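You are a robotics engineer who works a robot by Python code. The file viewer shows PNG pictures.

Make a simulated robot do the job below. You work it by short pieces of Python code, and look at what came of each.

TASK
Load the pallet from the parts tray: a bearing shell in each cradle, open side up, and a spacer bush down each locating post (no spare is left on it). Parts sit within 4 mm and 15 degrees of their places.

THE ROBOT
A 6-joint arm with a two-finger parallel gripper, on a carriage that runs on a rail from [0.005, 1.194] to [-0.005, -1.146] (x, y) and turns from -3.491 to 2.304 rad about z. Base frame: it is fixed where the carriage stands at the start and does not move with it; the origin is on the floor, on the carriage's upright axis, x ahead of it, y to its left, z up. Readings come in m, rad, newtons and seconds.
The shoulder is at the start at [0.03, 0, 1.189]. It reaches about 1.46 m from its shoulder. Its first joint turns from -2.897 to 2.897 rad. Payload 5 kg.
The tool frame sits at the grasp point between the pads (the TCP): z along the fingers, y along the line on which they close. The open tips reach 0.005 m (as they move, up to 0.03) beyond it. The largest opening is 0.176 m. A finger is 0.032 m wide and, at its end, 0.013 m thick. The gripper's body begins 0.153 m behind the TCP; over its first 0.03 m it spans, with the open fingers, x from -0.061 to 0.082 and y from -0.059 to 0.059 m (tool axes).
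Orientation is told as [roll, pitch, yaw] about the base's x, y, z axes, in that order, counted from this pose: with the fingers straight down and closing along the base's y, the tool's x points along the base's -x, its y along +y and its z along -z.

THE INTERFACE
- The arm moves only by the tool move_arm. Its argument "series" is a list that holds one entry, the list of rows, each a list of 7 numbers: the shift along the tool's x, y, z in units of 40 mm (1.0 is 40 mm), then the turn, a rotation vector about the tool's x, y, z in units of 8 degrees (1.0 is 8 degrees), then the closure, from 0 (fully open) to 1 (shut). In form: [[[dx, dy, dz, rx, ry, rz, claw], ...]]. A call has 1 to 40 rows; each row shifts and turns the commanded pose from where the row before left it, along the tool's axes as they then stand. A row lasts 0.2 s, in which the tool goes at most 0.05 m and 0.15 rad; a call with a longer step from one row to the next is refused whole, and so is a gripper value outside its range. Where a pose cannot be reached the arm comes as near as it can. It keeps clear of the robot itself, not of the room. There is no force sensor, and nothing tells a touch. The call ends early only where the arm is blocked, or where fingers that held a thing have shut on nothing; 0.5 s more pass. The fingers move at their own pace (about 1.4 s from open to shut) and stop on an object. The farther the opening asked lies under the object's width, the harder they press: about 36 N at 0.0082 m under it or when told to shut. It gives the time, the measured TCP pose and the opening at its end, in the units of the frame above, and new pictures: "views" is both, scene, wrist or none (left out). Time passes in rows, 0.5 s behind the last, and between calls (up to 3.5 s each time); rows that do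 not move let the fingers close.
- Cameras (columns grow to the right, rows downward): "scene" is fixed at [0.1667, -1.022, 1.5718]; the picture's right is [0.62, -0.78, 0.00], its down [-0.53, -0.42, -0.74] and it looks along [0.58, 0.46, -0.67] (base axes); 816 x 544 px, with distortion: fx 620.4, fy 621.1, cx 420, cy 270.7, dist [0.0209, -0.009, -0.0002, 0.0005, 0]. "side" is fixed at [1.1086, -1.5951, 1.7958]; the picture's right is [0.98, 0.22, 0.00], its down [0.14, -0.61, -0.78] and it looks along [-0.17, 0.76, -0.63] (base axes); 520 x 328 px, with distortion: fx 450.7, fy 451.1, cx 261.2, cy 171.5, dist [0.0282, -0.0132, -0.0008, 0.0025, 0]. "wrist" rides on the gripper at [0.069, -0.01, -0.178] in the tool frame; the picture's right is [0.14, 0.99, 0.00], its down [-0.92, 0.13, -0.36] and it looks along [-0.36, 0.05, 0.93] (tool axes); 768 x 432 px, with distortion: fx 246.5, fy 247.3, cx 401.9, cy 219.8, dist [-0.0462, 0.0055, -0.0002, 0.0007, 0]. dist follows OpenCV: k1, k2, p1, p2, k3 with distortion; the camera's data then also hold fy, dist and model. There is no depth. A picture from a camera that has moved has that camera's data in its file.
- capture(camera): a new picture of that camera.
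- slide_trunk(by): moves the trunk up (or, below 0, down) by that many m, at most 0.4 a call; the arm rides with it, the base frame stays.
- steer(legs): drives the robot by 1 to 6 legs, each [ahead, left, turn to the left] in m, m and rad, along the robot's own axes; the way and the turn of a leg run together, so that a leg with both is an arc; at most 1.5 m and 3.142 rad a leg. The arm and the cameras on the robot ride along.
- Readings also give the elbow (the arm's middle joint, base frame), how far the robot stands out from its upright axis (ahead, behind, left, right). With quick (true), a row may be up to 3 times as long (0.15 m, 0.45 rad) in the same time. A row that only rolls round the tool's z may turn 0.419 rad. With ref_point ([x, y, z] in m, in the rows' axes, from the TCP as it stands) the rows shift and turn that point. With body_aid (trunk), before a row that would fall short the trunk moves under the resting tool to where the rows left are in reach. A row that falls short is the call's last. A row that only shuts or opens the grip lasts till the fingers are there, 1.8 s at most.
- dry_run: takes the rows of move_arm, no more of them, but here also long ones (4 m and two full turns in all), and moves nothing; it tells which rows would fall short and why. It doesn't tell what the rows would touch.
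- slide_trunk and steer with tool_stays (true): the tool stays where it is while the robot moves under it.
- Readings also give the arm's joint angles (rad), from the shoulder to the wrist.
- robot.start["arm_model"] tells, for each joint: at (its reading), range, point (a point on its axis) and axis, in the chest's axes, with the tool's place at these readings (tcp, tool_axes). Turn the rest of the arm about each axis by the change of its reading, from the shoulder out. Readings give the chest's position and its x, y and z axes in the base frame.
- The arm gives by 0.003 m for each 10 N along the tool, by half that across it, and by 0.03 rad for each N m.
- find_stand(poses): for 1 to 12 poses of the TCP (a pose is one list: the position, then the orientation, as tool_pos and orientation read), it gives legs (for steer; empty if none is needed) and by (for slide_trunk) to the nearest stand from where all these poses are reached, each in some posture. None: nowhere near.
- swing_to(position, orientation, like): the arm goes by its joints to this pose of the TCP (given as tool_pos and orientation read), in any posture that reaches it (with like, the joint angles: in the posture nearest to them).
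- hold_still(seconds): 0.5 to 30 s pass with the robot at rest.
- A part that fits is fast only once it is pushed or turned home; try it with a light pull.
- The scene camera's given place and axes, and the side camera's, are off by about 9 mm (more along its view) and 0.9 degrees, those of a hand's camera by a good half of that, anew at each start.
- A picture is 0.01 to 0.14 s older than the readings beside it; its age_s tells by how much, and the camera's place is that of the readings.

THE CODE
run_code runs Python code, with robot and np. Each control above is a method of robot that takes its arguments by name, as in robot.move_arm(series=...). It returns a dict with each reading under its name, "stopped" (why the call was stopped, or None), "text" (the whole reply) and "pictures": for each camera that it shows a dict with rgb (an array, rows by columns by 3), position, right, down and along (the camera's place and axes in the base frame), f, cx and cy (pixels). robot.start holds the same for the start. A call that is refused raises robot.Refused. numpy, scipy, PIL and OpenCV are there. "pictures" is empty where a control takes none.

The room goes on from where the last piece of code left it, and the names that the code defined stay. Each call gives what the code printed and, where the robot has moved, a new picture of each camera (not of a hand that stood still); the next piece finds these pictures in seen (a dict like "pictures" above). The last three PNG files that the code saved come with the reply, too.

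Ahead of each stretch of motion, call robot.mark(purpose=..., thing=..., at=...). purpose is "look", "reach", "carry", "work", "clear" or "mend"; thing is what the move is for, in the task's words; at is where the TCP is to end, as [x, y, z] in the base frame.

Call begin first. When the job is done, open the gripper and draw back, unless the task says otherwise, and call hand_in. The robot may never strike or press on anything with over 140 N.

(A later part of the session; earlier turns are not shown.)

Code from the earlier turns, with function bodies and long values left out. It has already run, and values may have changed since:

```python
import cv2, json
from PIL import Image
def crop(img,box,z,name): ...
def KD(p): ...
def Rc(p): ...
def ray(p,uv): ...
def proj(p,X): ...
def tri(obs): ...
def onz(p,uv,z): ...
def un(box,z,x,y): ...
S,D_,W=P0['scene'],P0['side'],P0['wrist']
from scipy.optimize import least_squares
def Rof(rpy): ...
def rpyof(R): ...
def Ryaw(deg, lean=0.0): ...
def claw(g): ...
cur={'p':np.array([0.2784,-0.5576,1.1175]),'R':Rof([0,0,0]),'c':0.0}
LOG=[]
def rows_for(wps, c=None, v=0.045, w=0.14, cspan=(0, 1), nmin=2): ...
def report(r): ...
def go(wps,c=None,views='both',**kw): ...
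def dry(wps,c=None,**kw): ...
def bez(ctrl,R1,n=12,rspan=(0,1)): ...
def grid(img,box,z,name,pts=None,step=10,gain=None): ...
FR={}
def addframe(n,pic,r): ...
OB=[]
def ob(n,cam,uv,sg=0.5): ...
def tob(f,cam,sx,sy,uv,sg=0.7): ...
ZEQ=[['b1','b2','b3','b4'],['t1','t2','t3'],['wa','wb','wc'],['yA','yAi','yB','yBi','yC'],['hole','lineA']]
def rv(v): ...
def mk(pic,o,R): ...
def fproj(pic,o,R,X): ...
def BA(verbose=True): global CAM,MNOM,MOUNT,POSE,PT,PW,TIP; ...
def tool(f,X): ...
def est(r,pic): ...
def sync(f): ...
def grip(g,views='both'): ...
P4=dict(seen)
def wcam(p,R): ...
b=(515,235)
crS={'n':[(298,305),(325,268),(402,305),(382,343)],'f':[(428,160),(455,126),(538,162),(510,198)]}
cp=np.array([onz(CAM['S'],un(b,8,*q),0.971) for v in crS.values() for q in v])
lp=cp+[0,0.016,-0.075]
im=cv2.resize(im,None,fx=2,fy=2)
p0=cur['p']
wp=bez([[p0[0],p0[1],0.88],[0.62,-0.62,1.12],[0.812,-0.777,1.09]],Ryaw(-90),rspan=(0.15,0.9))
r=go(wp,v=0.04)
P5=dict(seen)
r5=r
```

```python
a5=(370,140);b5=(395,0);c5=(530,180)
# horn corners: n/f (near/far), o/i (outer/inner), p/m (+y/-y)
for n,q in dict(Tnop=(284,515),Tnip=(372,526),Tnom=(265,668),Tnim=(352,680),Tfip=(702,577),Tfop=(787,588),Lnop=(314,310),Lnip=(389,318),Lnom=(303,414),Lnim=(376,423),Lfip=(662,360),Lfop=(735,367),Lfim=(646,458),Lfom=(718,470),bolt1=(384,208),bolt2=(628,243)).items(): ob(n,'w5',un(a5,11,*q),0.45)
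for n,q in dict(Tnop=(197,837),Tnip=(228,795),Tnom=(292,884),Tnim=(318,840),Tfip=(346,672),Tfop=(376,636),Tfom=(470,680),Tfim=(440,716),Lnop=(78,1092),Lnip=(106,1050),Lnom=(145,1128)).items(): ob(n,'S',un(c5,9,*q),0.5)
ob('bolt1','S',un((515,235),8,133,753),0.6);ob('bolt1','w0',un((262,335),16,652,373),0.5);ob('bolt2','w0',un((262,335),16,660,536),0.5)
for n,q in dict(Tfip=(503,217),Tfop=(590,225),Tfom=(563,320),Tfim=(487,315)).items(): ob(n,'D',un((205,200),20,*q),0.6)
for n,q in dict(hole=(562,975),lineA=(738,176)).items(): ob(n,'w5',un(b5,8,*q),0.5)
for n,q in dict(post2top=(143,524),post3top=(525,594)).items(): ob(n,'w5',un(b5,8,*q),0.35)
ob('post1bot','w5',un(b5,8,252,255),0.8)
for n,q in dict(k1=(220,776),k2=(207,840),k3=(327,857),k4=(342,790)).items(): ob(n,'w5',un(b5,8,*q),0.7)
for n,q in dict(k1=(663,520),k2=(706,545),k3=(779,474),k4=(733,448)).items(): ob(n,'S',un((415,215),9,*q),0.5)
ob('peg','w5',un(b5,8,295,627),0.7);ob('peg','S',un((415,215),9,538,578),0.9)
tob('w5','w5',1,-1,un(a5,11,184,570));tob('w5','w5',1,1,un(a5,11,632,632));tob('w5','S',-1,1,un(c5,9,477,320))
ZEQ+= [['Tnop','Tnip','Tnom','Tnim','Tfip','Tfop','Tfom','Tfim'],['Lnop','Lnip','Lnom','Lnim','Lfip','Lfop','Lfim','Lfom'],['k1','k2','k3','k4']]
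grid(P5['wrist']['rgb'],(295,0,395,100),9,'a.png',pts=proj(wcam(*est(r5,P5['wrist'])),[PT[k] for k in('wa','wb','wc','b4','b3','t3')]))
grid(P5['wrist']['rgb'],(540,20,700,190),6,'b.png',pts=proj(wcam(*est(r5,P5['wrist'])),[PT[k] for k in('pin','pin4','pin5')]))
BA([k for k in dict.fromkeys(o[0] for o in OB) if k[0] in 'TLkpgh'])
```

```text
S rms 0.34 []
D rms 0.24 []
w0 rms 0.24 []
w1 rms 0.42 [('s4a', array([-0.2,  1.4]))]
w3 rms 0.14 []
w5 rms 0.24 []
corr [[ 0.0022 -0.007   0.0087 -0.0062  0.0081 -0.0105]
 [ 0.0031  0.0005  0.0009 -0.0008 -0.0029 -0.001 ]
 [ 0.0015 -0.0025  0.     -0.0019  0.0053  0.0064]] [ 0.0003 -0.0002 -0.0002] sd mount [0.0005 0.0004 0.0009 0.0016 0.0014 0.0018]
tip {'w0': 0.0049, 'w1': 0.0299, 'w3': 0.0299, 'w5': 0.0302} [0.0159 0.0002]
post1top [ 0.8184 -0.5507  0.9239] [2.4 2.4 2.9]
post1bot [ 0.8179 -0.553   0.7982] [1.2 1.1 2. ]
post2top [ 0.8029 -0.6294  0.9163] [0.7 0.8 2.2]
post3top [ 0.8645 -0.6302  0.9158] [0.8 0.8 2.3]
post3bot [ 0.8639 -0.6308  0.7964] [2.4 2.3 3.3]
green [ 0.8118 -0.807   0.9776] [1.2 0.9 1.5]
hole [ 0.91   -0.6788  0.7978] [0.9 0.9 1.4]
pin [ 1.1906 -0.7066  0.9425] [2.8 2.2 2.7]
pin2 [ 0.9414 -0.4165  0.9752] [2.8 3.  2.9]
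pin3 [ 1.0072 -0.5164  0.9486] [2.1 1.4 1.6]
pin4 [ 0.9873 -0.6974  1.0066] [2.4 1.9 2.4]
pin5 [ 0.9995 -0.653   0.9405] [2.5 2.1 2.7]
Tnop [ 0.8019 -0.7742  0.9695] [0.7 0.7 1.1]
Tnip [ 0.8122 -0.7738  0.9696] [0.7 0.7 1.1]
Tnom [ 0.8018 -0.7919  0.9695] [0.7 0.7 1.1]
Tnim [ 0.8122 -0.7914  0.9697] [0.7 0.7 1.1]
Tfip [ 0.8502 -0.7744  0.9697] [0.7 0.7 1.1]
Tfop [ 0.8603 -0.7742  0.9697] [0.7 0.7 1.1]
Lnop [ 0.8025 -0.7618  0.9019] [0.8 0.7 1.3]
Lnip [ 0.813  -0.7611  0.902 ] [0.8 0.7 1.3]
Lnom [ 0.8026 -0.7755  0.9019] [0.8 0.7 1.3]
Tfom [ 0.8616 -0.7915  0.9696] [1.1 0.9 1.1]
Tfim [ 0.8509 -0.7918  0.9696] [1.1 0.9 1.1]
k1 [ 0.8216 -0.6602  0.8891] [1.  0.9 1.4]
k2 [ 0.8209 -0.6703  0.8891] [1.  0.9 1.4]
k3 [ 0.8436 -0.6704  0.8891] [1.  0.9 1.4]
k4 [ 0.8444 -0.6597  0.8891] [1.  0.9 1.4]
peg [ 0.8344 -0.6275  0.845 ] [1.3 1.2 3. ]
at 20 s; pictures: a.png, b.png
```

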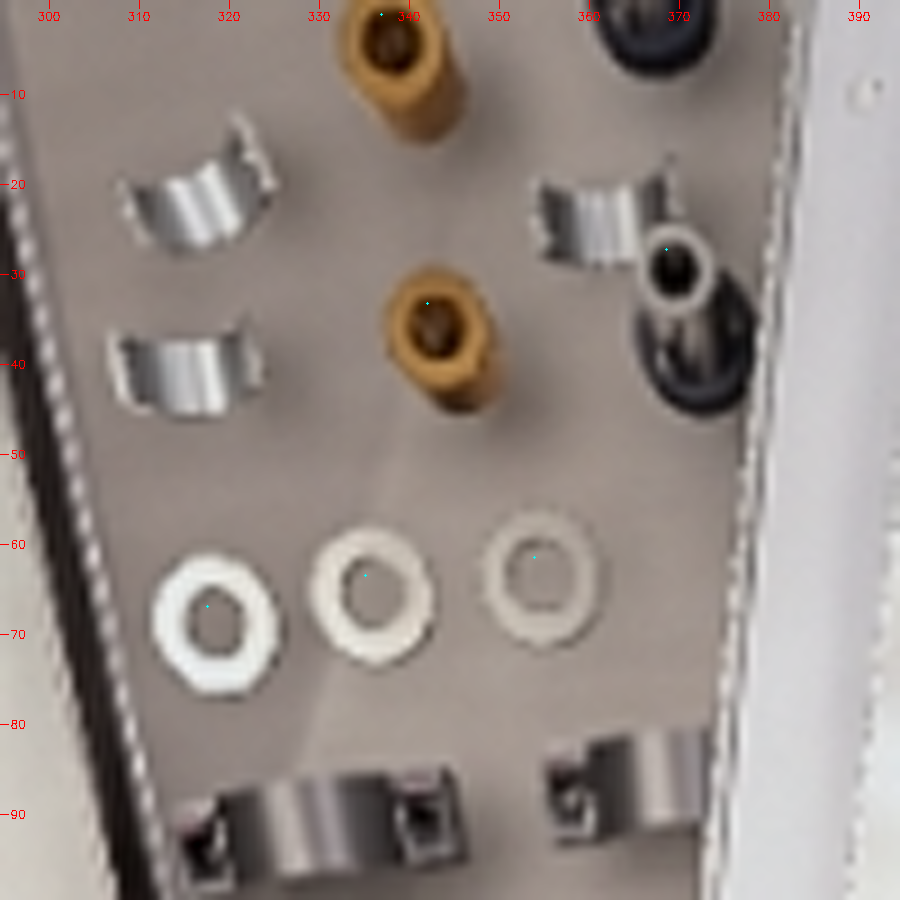

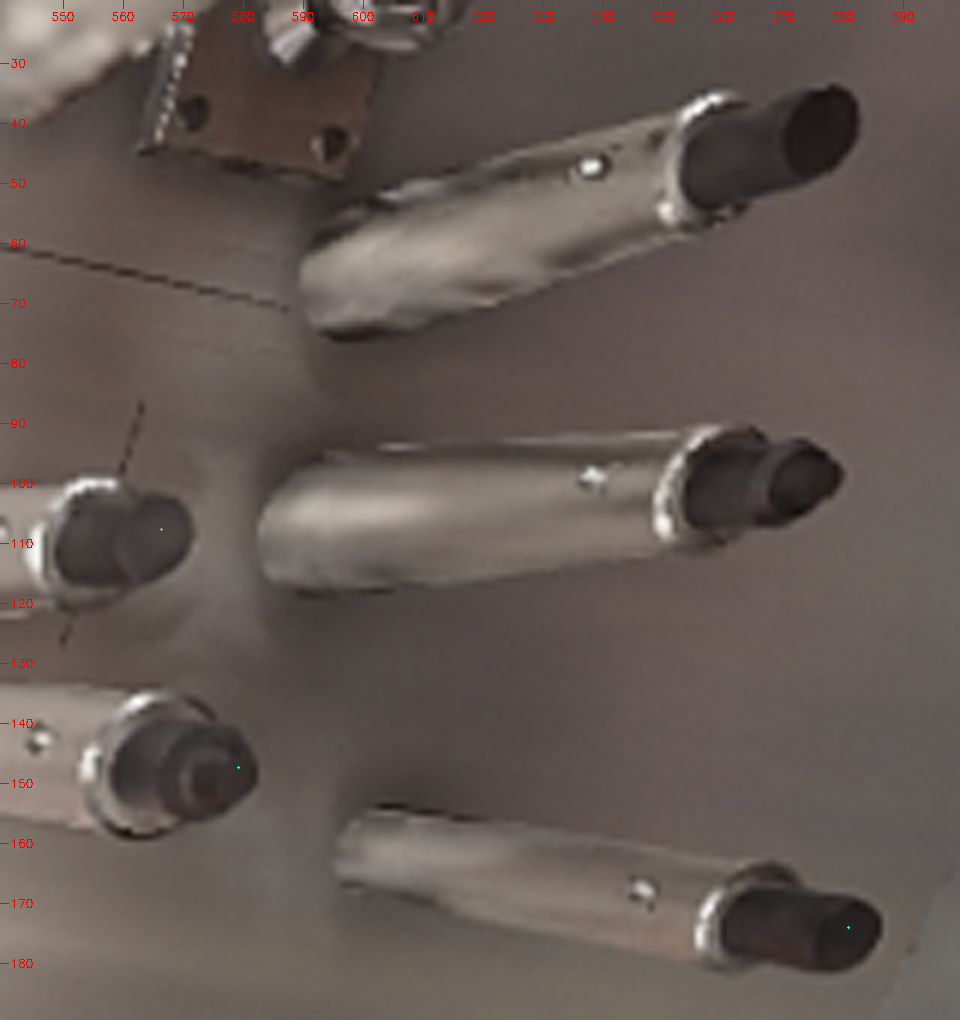

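```python
for n,q in dict(wa=(215,623),wb=(372,594),wc=(541,576),b4=(437,327),b3=(393,41),t3=(675,269)).items(): ob(n,'w5',un((295,0),9,*q),0.35)
for n,q in dict(pin=(849,931),pin5=(156,537)).items(): ob(n,'w5',un((540,20),6,*q),0.5)
BA([k for k in dict.fromkeys(o[0] for o in OB) if k[0] in 'TLkpghb' or k[:2]=='s3'])
C=CAM['w5'];zT=PT['Tnop'][2];zL=PT['Lnop'][2]
print('low far',[onz(C,un(a5,11,*q),zL) for q in [(662,360),(735,367),(646,458),(718,470)]])
def onplane(p,uv,P,n):
    o,d=ray(p,uv);n=np.array(n,float);return o+d*((np.array(P)-o)@n)/(d@n)
print('notch bottom T',onplane(C,un(a5,11,505,503),PT['Tnip'],[0,1,0]),'L',onplane(C,un(a5,11,505,310),PT['Lnip'],[0,1,0]))
print('side',onplane(CAM['D'],un((205,200),20,370,428),PT['Tnim'],[0,1,0]))
p,R=POSE['w5'];print(p,rpyof(R))
for z in (0.025,0.027):
    print(z,[tool('w5',onplane(C,un(a5,11,*q),p+R[:,2]*z,R[:,2])) for q in [(175,772),(152,962),(568,1010),(600,825)]])
print('shell far top corner',tool('w5',tri([(C,un(a5,11,558,1005)),(CAM['S'],un(c5,9,455,292))])[0]))
print('knuckle cap',[tool('w5',tri([(C,u1),(CAM['S'],u2)])[0]) for u1,u2 in []])
th=np.linspace(0,np.pi,15)
cx=(PT['Tnip'][0]+PT['Tfip'][0])/2
arc=np.array([[cx+0.019*np.cos(t),y,zT-0.019*np.sin(t)] for y in (PT['Tnip'][1],PT['Tnim'][1]) for t in th])
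sarc=np.array([p+R@np.array([x,0.0185*np.cos(t),0.0255+0.0185*np.sin(t)]) for x in (-0.0145,0.0015) for t in th])
grid(P5['scene']['rgb'],(530,190,610,300),10,'a.png',pts=proj(CAM['S'],np.r_[arc,sarc]))
grid(P5['wrist']['rgb'],(370,140,460,240),11,'b.png',pts=proj(C,np.r_[arc,sarc]))
grid(P5['side']['rgb'],(185,150,250,235),12,'c.png',pts=proj(CAM['D'],np.r_[arc,sarc]))
```

```text
S rms 0.34 []
D rms 0.23 []
w0 rms 0.24 []
w1 rms 0.43 [('s4a', array([-0.2,  1.4]))]
w3 rms 0.11 []
w5 rms 0.2 []
corr [[ 0.0034 -0.006   0.009  -0.0077  0.0086 -0.0097]
 [ 0.0019  0.0019  0.0024 -0.0019 -0.0046 -0.0004]
 [ 0.0012 -0.0022  0.0001 -0.0004  0.0061  0.0061]] [ 0.0006 -0.0004 -0.0001] sd mount [0.0005 0.0004 0.0009 0.0014 0.0014 0.0017]
tip {'w0': 0.0049, 'w1': 0.03, 'w3': 0.0297, 'w5': 0.0299} [0.0159 0.0001]
post1top [ 0.8182 -0.5506  0.9239] [2.4 2.4 2.9]
post1bot [ 0.8175 -0.5528  0.7983] [1.2 1.1 2. ]
post2top [ 0.8025 -0.6292  0.9165] [0.6 0.8 2.2]
post3top [ 0.8641 -0.6301  0.9159] [0.7 0.8 2.3]
post3bot [ 0.8638 -0.6307  0.7964] [2.4 2.3 3.3]
green [ 0.8116 -0.8067  0.978 ] [1.1 0.8 1.5]
hole [ 0.9096 -0.6786  0.7979] [0.9 0.9 1.4]
b1 [ 0.6008 -0.3713  0.6243] [0.6 0.6 1.2]
b2 [ 0.6149 -0.4218  0.6243] [0.6 0.6 1.2]
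b3 [ 0.6247 -0.4725  0.6242] [0.7 0.7 1.2]
b4 [ 0.6399 -0.5311  0.6243] [0.6 0.6 1.1]
pin [ 1.1912 -0.7052  0.9427] [2.4 1.1 2.2]
pin2 [ 0.9409 -0.4164  0.975 ] [2.8 3.  2.9]
pin3 [ 1.0067 -0.5161  0.9482] [2.  1.4 1.6]
pin4 [ 0.9869 -0.6969  1.0068] [2.4 1.9 2.4]
pin5 [ 0.9987 -0.6525  0.9405] [1.6 1.  2.5]
s3a [ 0.5605 -0.514   0.6177] [0.6 0.8 1.4]
s3b [ 0.5894 -0.4955  0.6186] [0.6 0.7 1.5]
Tnop [ 0.8016 -0.7739  0.9699] [0.7 0.7 1.1]
Tnip [ 0.812  -0.7736  0.9701] [0.7 0.7 1.1]
Tnom [ 0.8016 -0.7916  0.97  ] [0.7 0.7 1.1]
Tnim [ 0.812  -0.7911  0.9701] [0.7 0.7 1.1]
Tfip [ 0.8498 -0.7741  0.9701] [0.7 0.7 1.1]
Tfop [ 0.86   -0.7739  0.9702] [0.7 0.7 1.1]
Lnop [ 0.8022 -0.7616  0.9024] [0.7 0.7 1.2]
Lnip [ 0.8127 -0.7609  0.9025] [0.8 0.7 1.2]
Lnom [ 0.8023 -0.7752  0.9024] [0.7 0.7 1.2]
bolt1 [ 0.8109 -0.7554  0.8268] [0.9 0.8 1.6]
bolt2 [ 0.8507 -0.7554  0.8267] [1.  0.9 2.1]
Tfom [ 0.8613 -0.7912  0.9701] [1.1 0.9 1.1]
Tfim [ 0.8506 -0.7915  0.97  ] [1.1 0.9 1.1]
k1 [ 0.8212 -0.6601  0.8894] [0.9 0.8 1.3]
k2 [ 0.8205 -0.6702  0.8894] [1.  0.9 1.3]
k3 [ 0.8432 -0.6703  0.8895] [1.  0.8 1.3]
k4 [ 0.8439 -0.6595  0.8895] [1.  0.8 1.3]
peg [ 0.8339 -0.6273  0.8453] [1.2 1.2 2.9]
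low far [array([ 0.8496, -0.7611,  0.9024]), array([ 0.8596, -0.7607,  0.9024]), array([ 0.8499, -0.7746,  0.9024]), array([ 0.8599, -0.7749,  0.9024])]
notch bottom T [ 0.8281 -0.7736  0.948 ] L [ 0.8291 -0.7609  0.8799]
side [ 0.8338 -0.7911  0.945 ]
[ 0.8133 -0.7734  1.0918] [-0.0087  0.0017 -1.5626]
0.025 [array([ 0.001 , -0.0169,  0.025 ]), array([-0.0154, -0.017 ,  0.025 ]), array([-0.0151,  0.0172,  0.025 ]), array([0.0011, 0.0171, 0.025 ])]
0.027 [array([ 0.0003, -0.0169,  0.027 ]), array([-0.0162, -0.017 ,  0.027 ]), array([-0.0159,  0.0174,  0.027 ]), array([0.0004, 0.0174, 0.027 ])]
shell far top corner [-0.0136  0.0157  0.0236]
knuckle cap []
at 20 s; pictures: a.png, b.png, c.png
```

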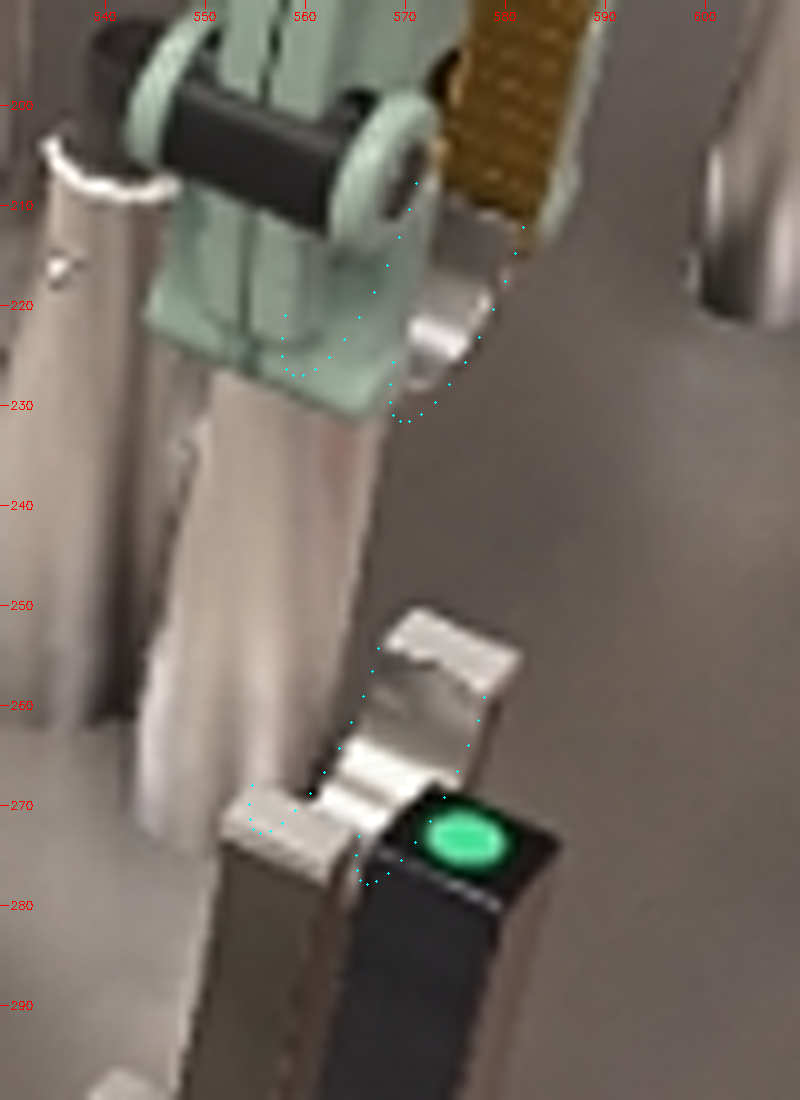

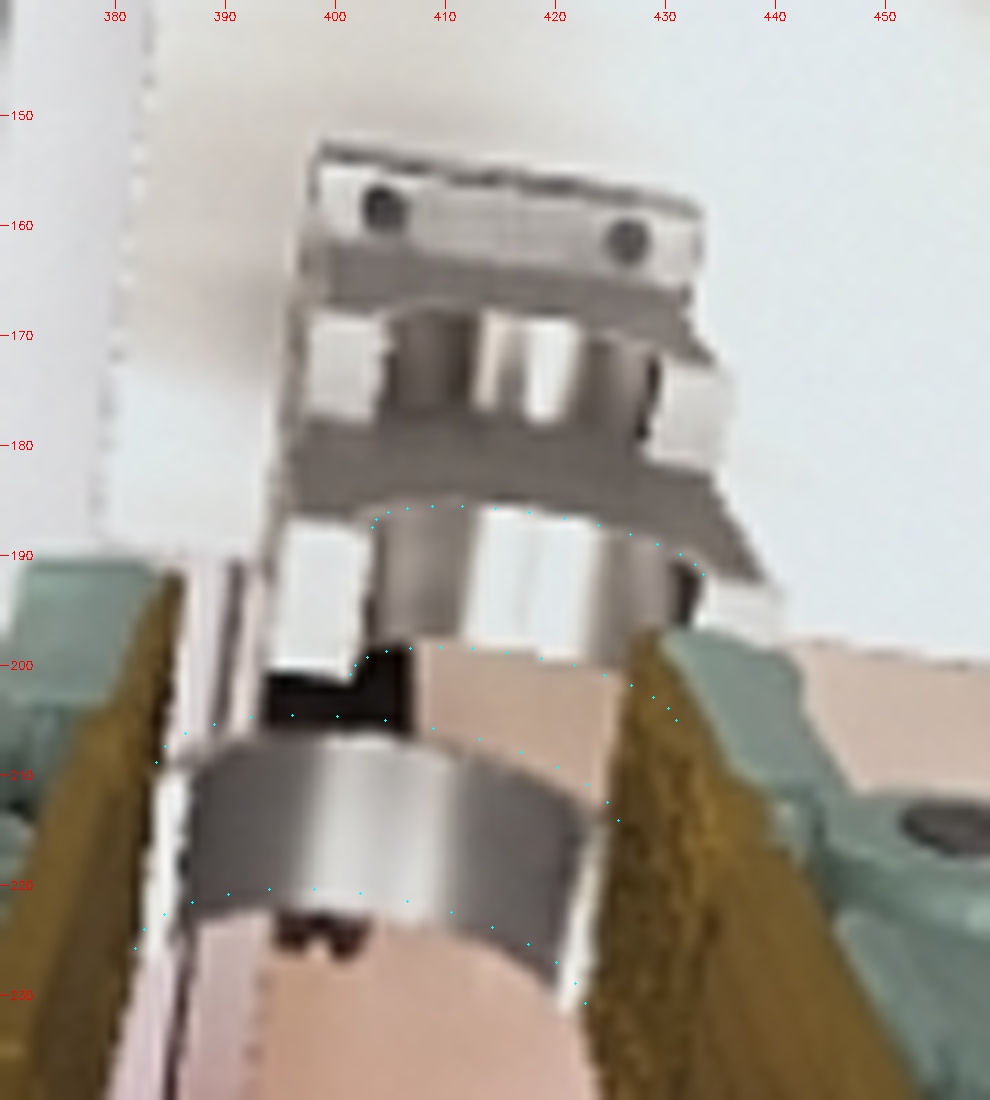

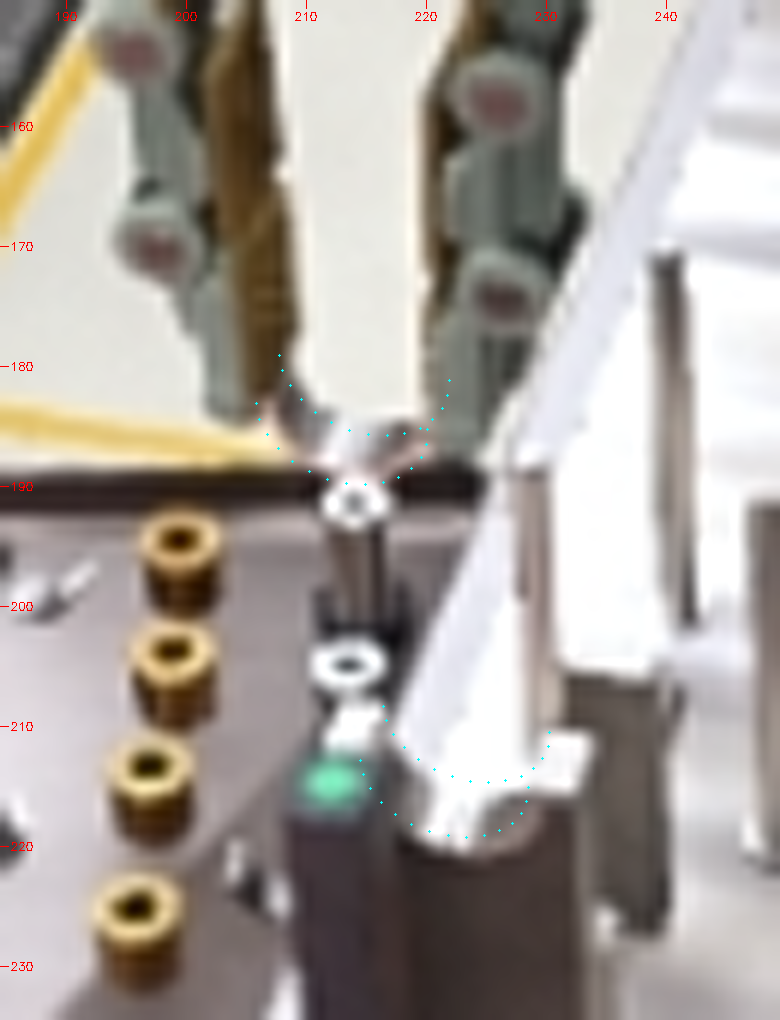

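```python
sync('w5')
r=go(bez([[0.831,-0.7756,1.06],[0.831,-0.7756,1.009]],Ryaw(-90)),v=0.025)
P6=r['pictures'];r6=r;addframe('w6',P6['wrist'],r6)
p,R=est(r,P6['wrist']);print(p,rpyof(R))
keys=[k for k in PT if k[0] in 'TLk' or k[:4] in('bolt','post','hole')]
grid(P6['wrist']['rgb'],(355,150,455,245),11,'a.png',pts=proj(wcam(p,R),[PT[k] for k in keys]))
grid(P6['wrist']['rgb'],(380,0,500,135),8,'b.png',pts=proj(wcam(p,R),[PT[k] for k in keys]),gain=1.6)
tips=lambda p,R,g,z=0.03:np.array([p+R@np.array([sx*0.016,sy*(g/2+e),z]) for sx in(-1,1) for sy in(-1,1) for e in(0,0.013)])
grid(P6['scene']['rgb'],(530,215,610,305),11,'c.png',pts=proj(CAM['S'],tips(p,R,0.0367)))
```

```text
{'stopped': None, 'clock': 21.6, 'tool_pos': [0.8311, -0.7775, 1.0077], 'orientation': [0.006, -0.006, -1.57], 'finger_gap': 0.0367, 'joint angles': [0.482, 0.822, 0.0, 1.421, 0.0, 0.894, 1.093], 'chest position': [-0.0018, -0.3608, 1.1894]}
 cmd [ 0.831  -0.7756  1.009 ] [ 0.      0.     -1.5708] err mm [ 0.1 -1.9 -1.3]
 log 5 rows 6
[ 0.8318 -0.7778  1.008 ] [ 0.0055 -0.0044 -1.5706]
at 22 s; pictures: scene, wrist, side, a.png, b.png, c.png
```

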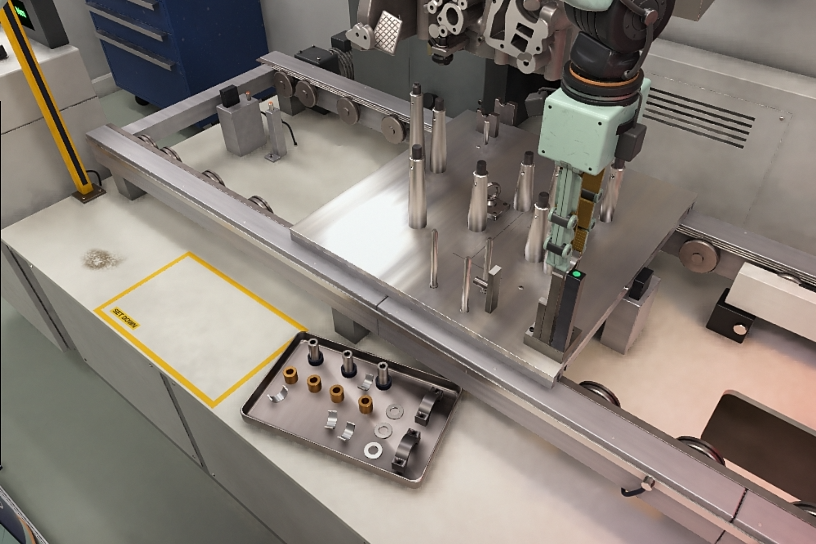

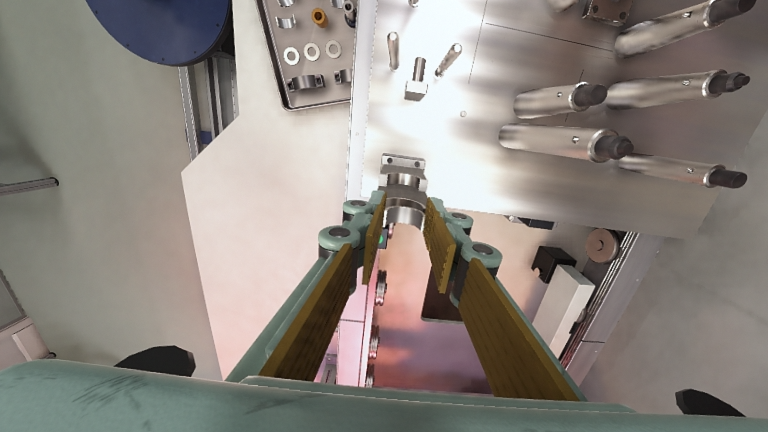

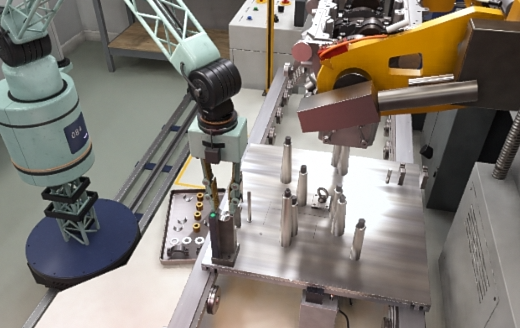

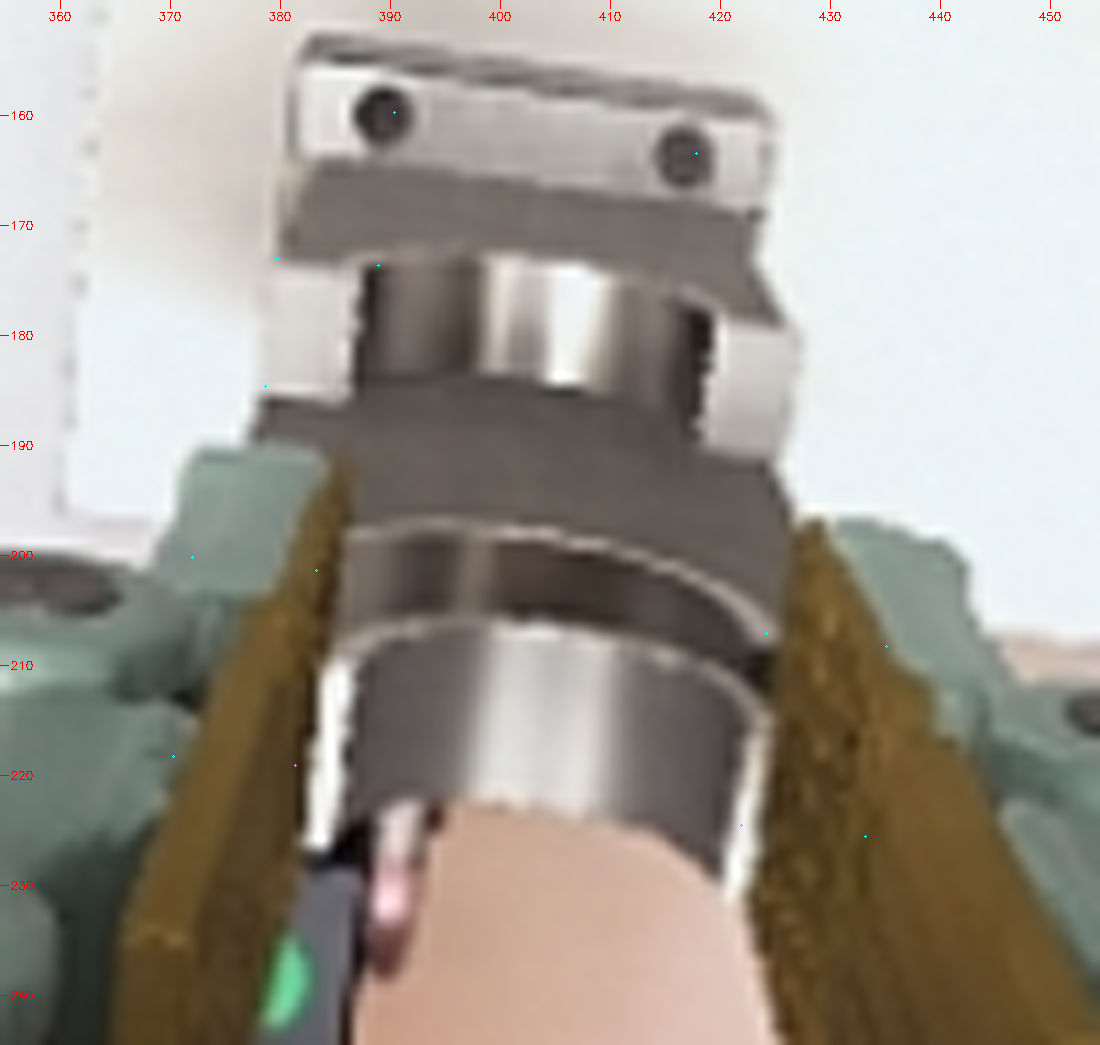

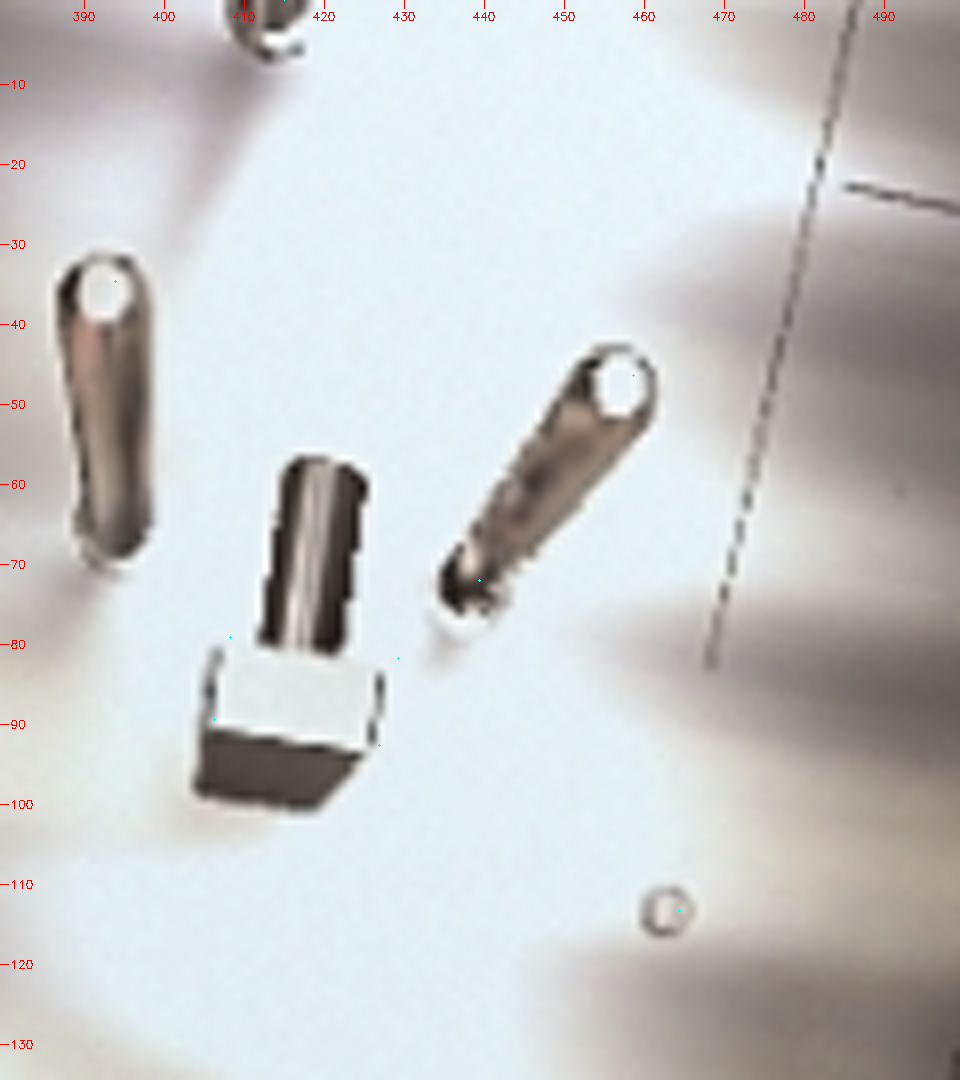

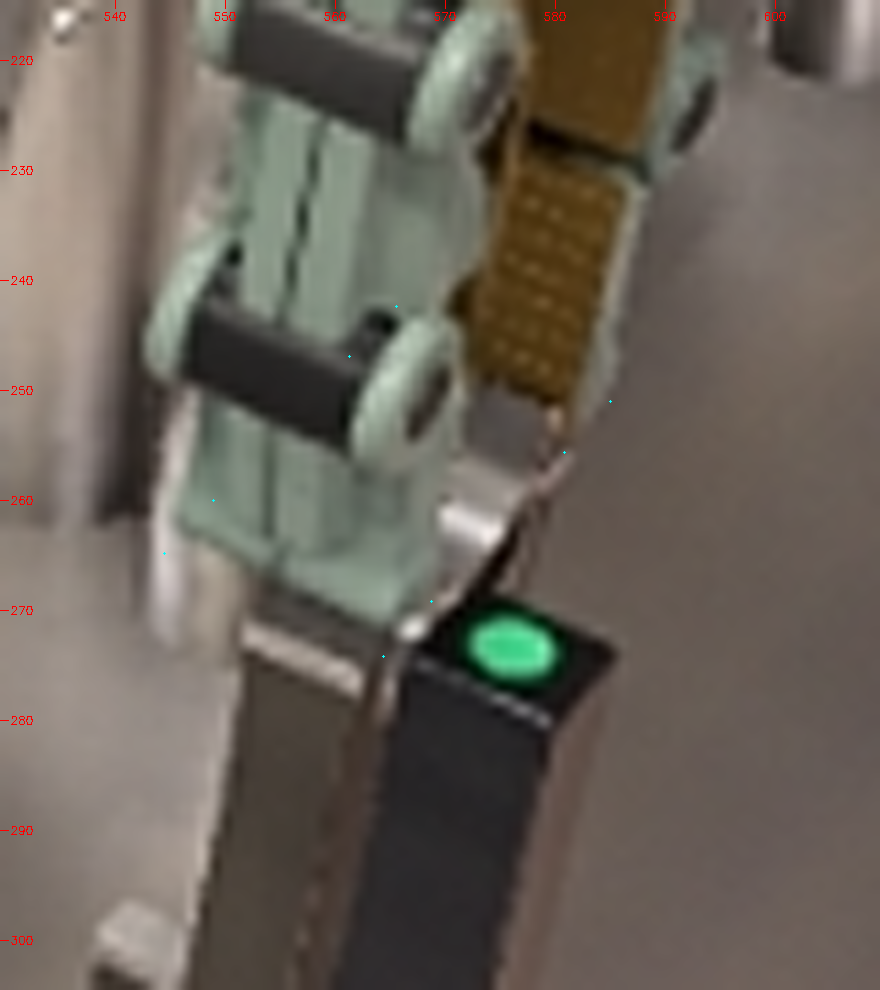

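```python
a6=(355,150);b6=(380,0)
for n,q in dict(Lnop=(268,260),Lnip=(364,271),Lnom=(259,394),Lnim=(351,404),Lfip=(714,317),Lfop=(805,328),Lfim=(697,451),Lfom=(787,463),bolt1=(384,116),bolt2=(684,157)).items(): ob(n,'w6',un(a6,11,*q),0.45)
for n,q in dict(hole=(666,912),post2top=(103,289),post3top=(621,383),k2=(210,728),k3=(373,753),k4=(384,665),k1=(220,643),peg=(325,460)).items(): ob(n,'w6',un(b6,8,*q),0.35 if n[0] in 'hp' and n!='peg' else 0.7)
ob('lineB','w6',un(b6,8,709,668),0.6);ob('lineB','w5',un(b5,8,599,778),0.6);ob('lineB','w1',un((520,200),5,193,684),0.7)
tob('w6','w6',1,-1,un(a6,11,349,460));tob('w6','w6',1,1,un(a6,11,797,522))
ZEQ[4].append('lineB')
import types
BA.__code__=BA.__code__.replace(co_consts=tuple(c.replace(co_consts=tuple({0.0004:0.0007,0.0012:0.0025}.get(x,x) if isinstance(x,float) else x for x in c.co_consts)) if isinstance(c,types.CodeType) and c.co_name=='res' else c for c in BA.__code__.co_consts))
BA([k for k in dict.fromkeys(o[0] for o in OB) if k[0] in 'TLb' or k[:4]=='post' or k[:2]=='s3'])
p,R=POSE['w6'];print(p,rpyof(R))
cT=np.mean([PT[k] for k in PT if k[0]=='T'],0);print('cT',cT,'in tool',tool('w6',cT),tool('w6',cT-[0,0,0.02]))
arc=np.array([[cT[0]+0.0188*np.cos(t),y,cT[2]-0.002-0.0188*np.sin(t)] for y in (cT[1]+0.0085,) for t in th])
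grid(P6['wrist']['rgb'],(355,150,455,245),11,'a.png',pts=proj(CAM['w6'],np.r_[arc,[PT[k] for k in keys]]))
grid(P6['scene']['rgb'],(530,215,610,305),11,'c.png',pts=proj(CAM['S'],tips(p,R,0.0367)))
```

```text
S rms 0.34 []
D rms 0.24 []
w0 rms 0.23 []
w1 rms 0.41 [('s4a', array([-0.2,  1.4]))]
w3 rms 0.14 []
w5 rms 0.18 []
w6 rms 0.13 []
corr [[ 0.0032 -0.0066  0.008  -0.0063  0.0087 -0.0102]
 [ 0.0009  0.0016  0.0006 -0.0011 -0.0038 -0.0014]
 [ 0.0014 -0.0023  0.0002 -0.0007  0.0059  0.007 ]] [ 0.0006 -0.0005 -0.    ] sd mount [0.0005 0.0005 0.0009 0.002  0.0019 0.002 ]
tip {'w0': 0.0049, 'w1': 0.0299, 'w3': 0.0299, 'w5': 0.0302, 'w6': 0.0309} [0.0159 0.0001]
post1top [ 0.8177 -0.551   0.924 ] [2.4 2.4 2.9]
post1bot [ 0.817  -0.5528  0.7983] [1.2 1.2 2. ]
post2top [ 0.802  -0.6294  0.9164] [0.6 0.8 2. ]
post3top [ 0.8637 -0.6303  0.9157] [0.7 0.8 2.3]
post3bot [ 0.8631 -0.6309  0.7965] [2.4 2.3 3.3]
b1 [ 0.6005 -0.3714  0.625 ] [0.8 0.8 1.3]
b2 [ 0.6145 -0.4218  0.6249] [0.8 0.8 1.3]
b3 [ 0.6242 -0.4724  0.6249] [0.8 0.9 1.3]
b4 [ 0.6393 -0.5309  0.6249] [0.8 0.8 1.3]
s3a [ 0.5602 -0.5139  0.6181] [0.8 0.9 1.5]
s3b [ 0.589  -0.4954  0.619 ] [0.8 0.9 1.6]
Tnop [ 0.8011 -0.7742  0.9697] [0.7 0.7 1.1]
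Tnip [ 0.8114 -0.7739  0.9698] [0.7 0.7 1.1]
Tnom [ 0.801  -0.7919  0.9697] [0.8 0.8 1.1]
Tnim [ 0.8114 -0.7914  0.9698] [0.8 0.8 1.1]
Tfip [ 0.8493 -0.7744  0.9699] [0.7 0.8 1.1]
Tfop [ 0.8595 -0.7742  0.9699] [0.8 0.8 1.1]
Lnop [ 0.8017 -0.7615  0.9021] [0.7 0.7 1.2]
Lnip [ 0.8119 -0.7611  0.9022] [0.7 0.7 1.2]
Lnom [ 0.8019 -0.7755  0.9021] [0.7 0.7 1.2]
Lnim [ 0.812  -0.7754  0.9021] [0.7 0.7 1.2]
Lfip [ 0.849  -0.7612  0.9021] [0.7 0.7 1.2]
Lfop [ 0.8588 -0.761   0.9021] [0.7 0.7 1.2]
Lfim [ 0.8494 -0.7754  0.9021] [0.7 0.8 1.2]
Lfom [ 0.8593 -0.7755  0.9021] [0.7 0.8 1.2]
bolt1 [ 0.8103 -0.7555  0.8267] [0.8 0.7 1.5]
bolt2 [ 0.8499 -0.7555  0.8267] [0.8 0.8 2.1]
Tfom [ 0.8606 -0.7915  0.9698] [1.2 1.  1.1]
Tfim [ 0.8499 -0.7918  0.9698] [1.2 1.  1.1]
[ 0.8321 -0.7772  1.0082] [ 0.0069 -0.0044 -1.5714]
cT [ 0.8305 -0.7829  0.9698] in tool [-0.0055 -0.0018  0.0384] [-0.0054 -0.002   0.0584]
at 22 s; pictures: a.png, c.png
```

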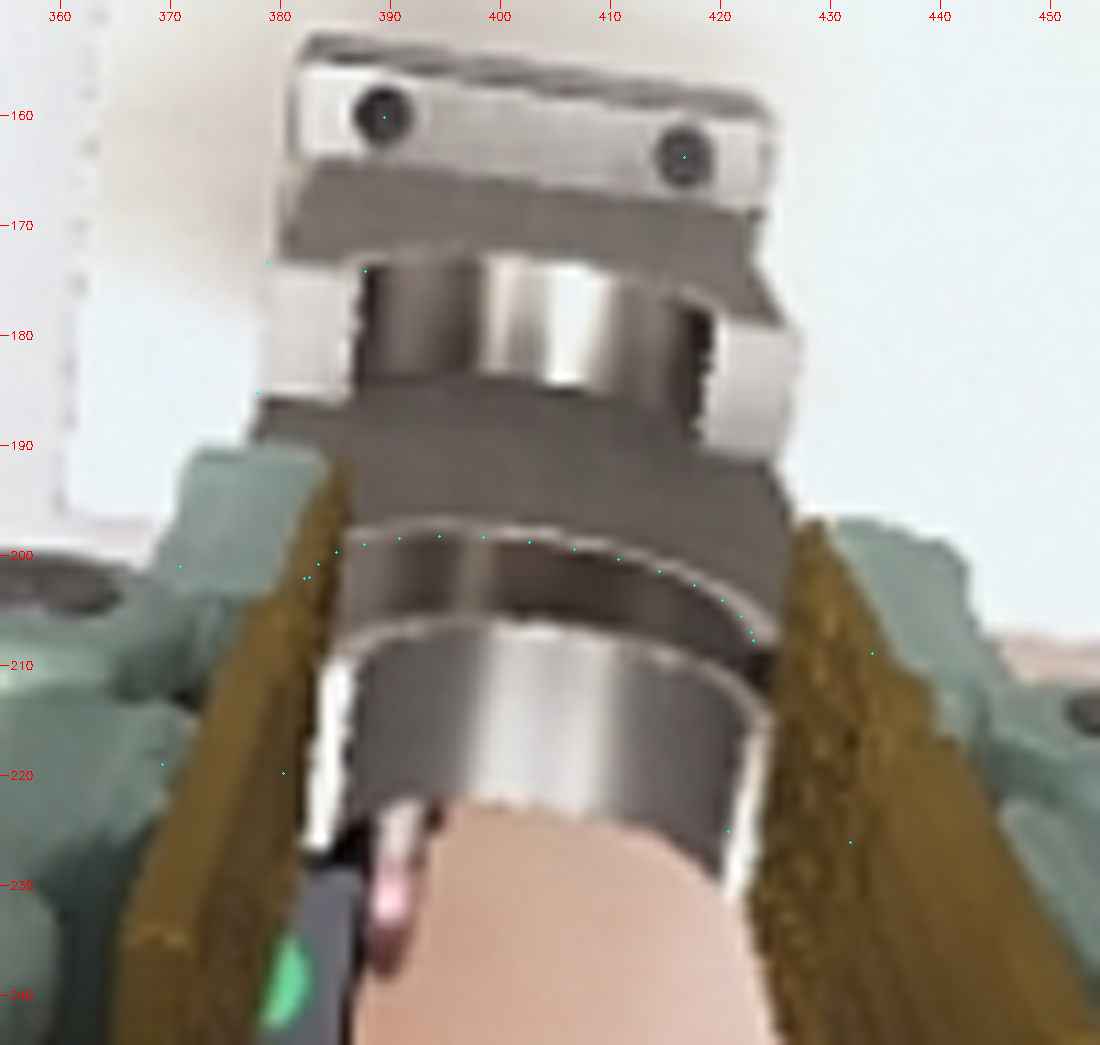

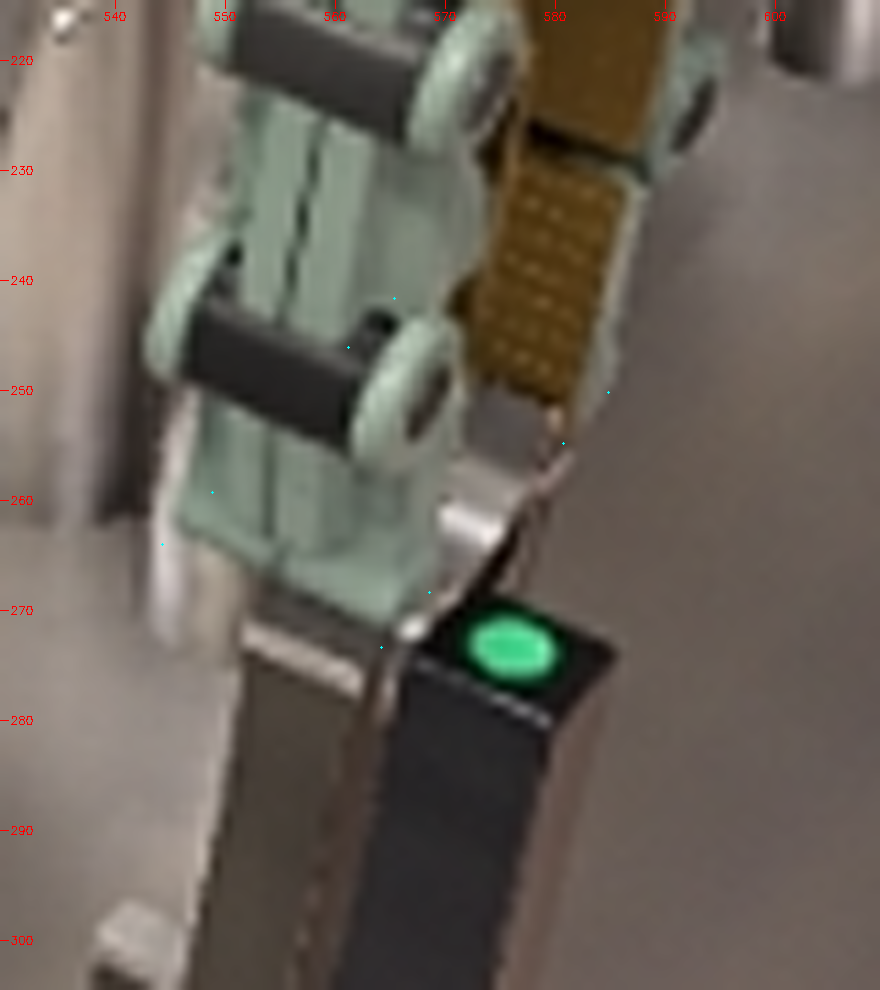

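```python
sync('w6');cur['R']=Rof([0.005,-0.004,-1.571])
R=cur['R'];pt=cur['p']+R@np.array([0.0016,-0.0017,0.0077])
r=go([(pt,R)],v=0.008)
P7=r['pictures'];r7=r
def pnp(pic,r,obs,sp=0.0007,so=0.0025):
    p0,R0_=est(r,pic);X=np.array([PT[n] if isinstance(n,str) else n for n,_ in obs]);uv=np.array([u for _,u in obs])
    def f(x):
        p=p0+x[:3];R=rv(x[3:])@R0_
        return np.r_[(fproj(W,p+R@MOUNT[0],R@MOUNT[1],X)-uv).ravel()/0.3,x[:3]/sp,x[3:]/so]
    s_=least_squares(f,np.zeros(6),x_scale=0.001,loss='soft_l1');print('pnp rms px',np.sqrt((s_.fun[:-6]**2).mean())*0.3,s_.x)
    return p0+s_.x[:3],rv(s_.x[3:])@R0_
def track(f0,pic,r,names,win=7):
    g0=cv2.cvtColor(FR[f0]['pic']['rgb'],cv2.COLOR_RGB2GRAY);g1=cv2.cvtColor(pic['rgb'],cv2.COLOR_RGB2GRAY)
    X=[PT[n] for n in names];u0=proj(CAM[f0],X).astype(np.float32);u1=proj(wcam(*est(r,pic)),X).astype(np.float32)
    u,st,e=cv2.calcOpticalFlowPyrLK(g0,g1,u0.reshape(-1,1,2),u1.reshape(-1,1,2).copy(),winSize=(2*win+1,)*2,maxLevel=0,flags=cv2.OPTFLOW_USE_INITIAL_FLOW)
    u=u.reshape(-1,2);return [(n,a) for n,a,b,s_ in zip(names,u,u1,st) if s_ and np.linalg.norm(a-b)<4]
cn=['Lnip','Lnom','Lnim','Lfip','Lfim','bolt1','bolt2','hole','post2top','post3top','k2']
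p,R=pnp(P7['wrist'],r,track('w6',P7['wrist'],r,cn));print(p,rpyof(R),(cT-p)@R)
grid(P7['wrist']['rgb'],(355,150,455,245),11,'a.png',pts=proj(wcam(p,R),np.r_[arc,[PT[k] for k in keys]]))
grid(P7['scene']['rgb'],(530,215,610,305),11,'c.png',pts=proj(CAM['S'],tips(p,R,0.0367)))
```

```text
{'stopped': None, 'clock': 22.5, 'tool_pos': [0.8297, -0.7764, 1.0029], 'orientation': [0.006, -0.007, -1.57], 'finger_gap': 0.0367, 'joint angles': [0.48, 0.824, 0.0, 1.431, -0.003, 0.88, 1.094], 'chest position': [-0.0018, -0.3609, 1.1894]}
 cmd [ 0.8304 -0.7756  1.0004] [ 0.005 -0.004 -1.571] err mm [-0.7206 -0.7702  2.4534]
 log 6 rows 3
pnp rms px 0.1943971140222342 [ 0.0014  0.0001 -0.0003 -0.0002 -0.0008 -0.0009]
[ 0.8307 -0.7757  1.0023] [ 0.0062 -0.0059 -1.5712] [-0.007  -0.0004  0.0325]
at 23 s; pictures: scene, wrist, side, a.png, c.png
```

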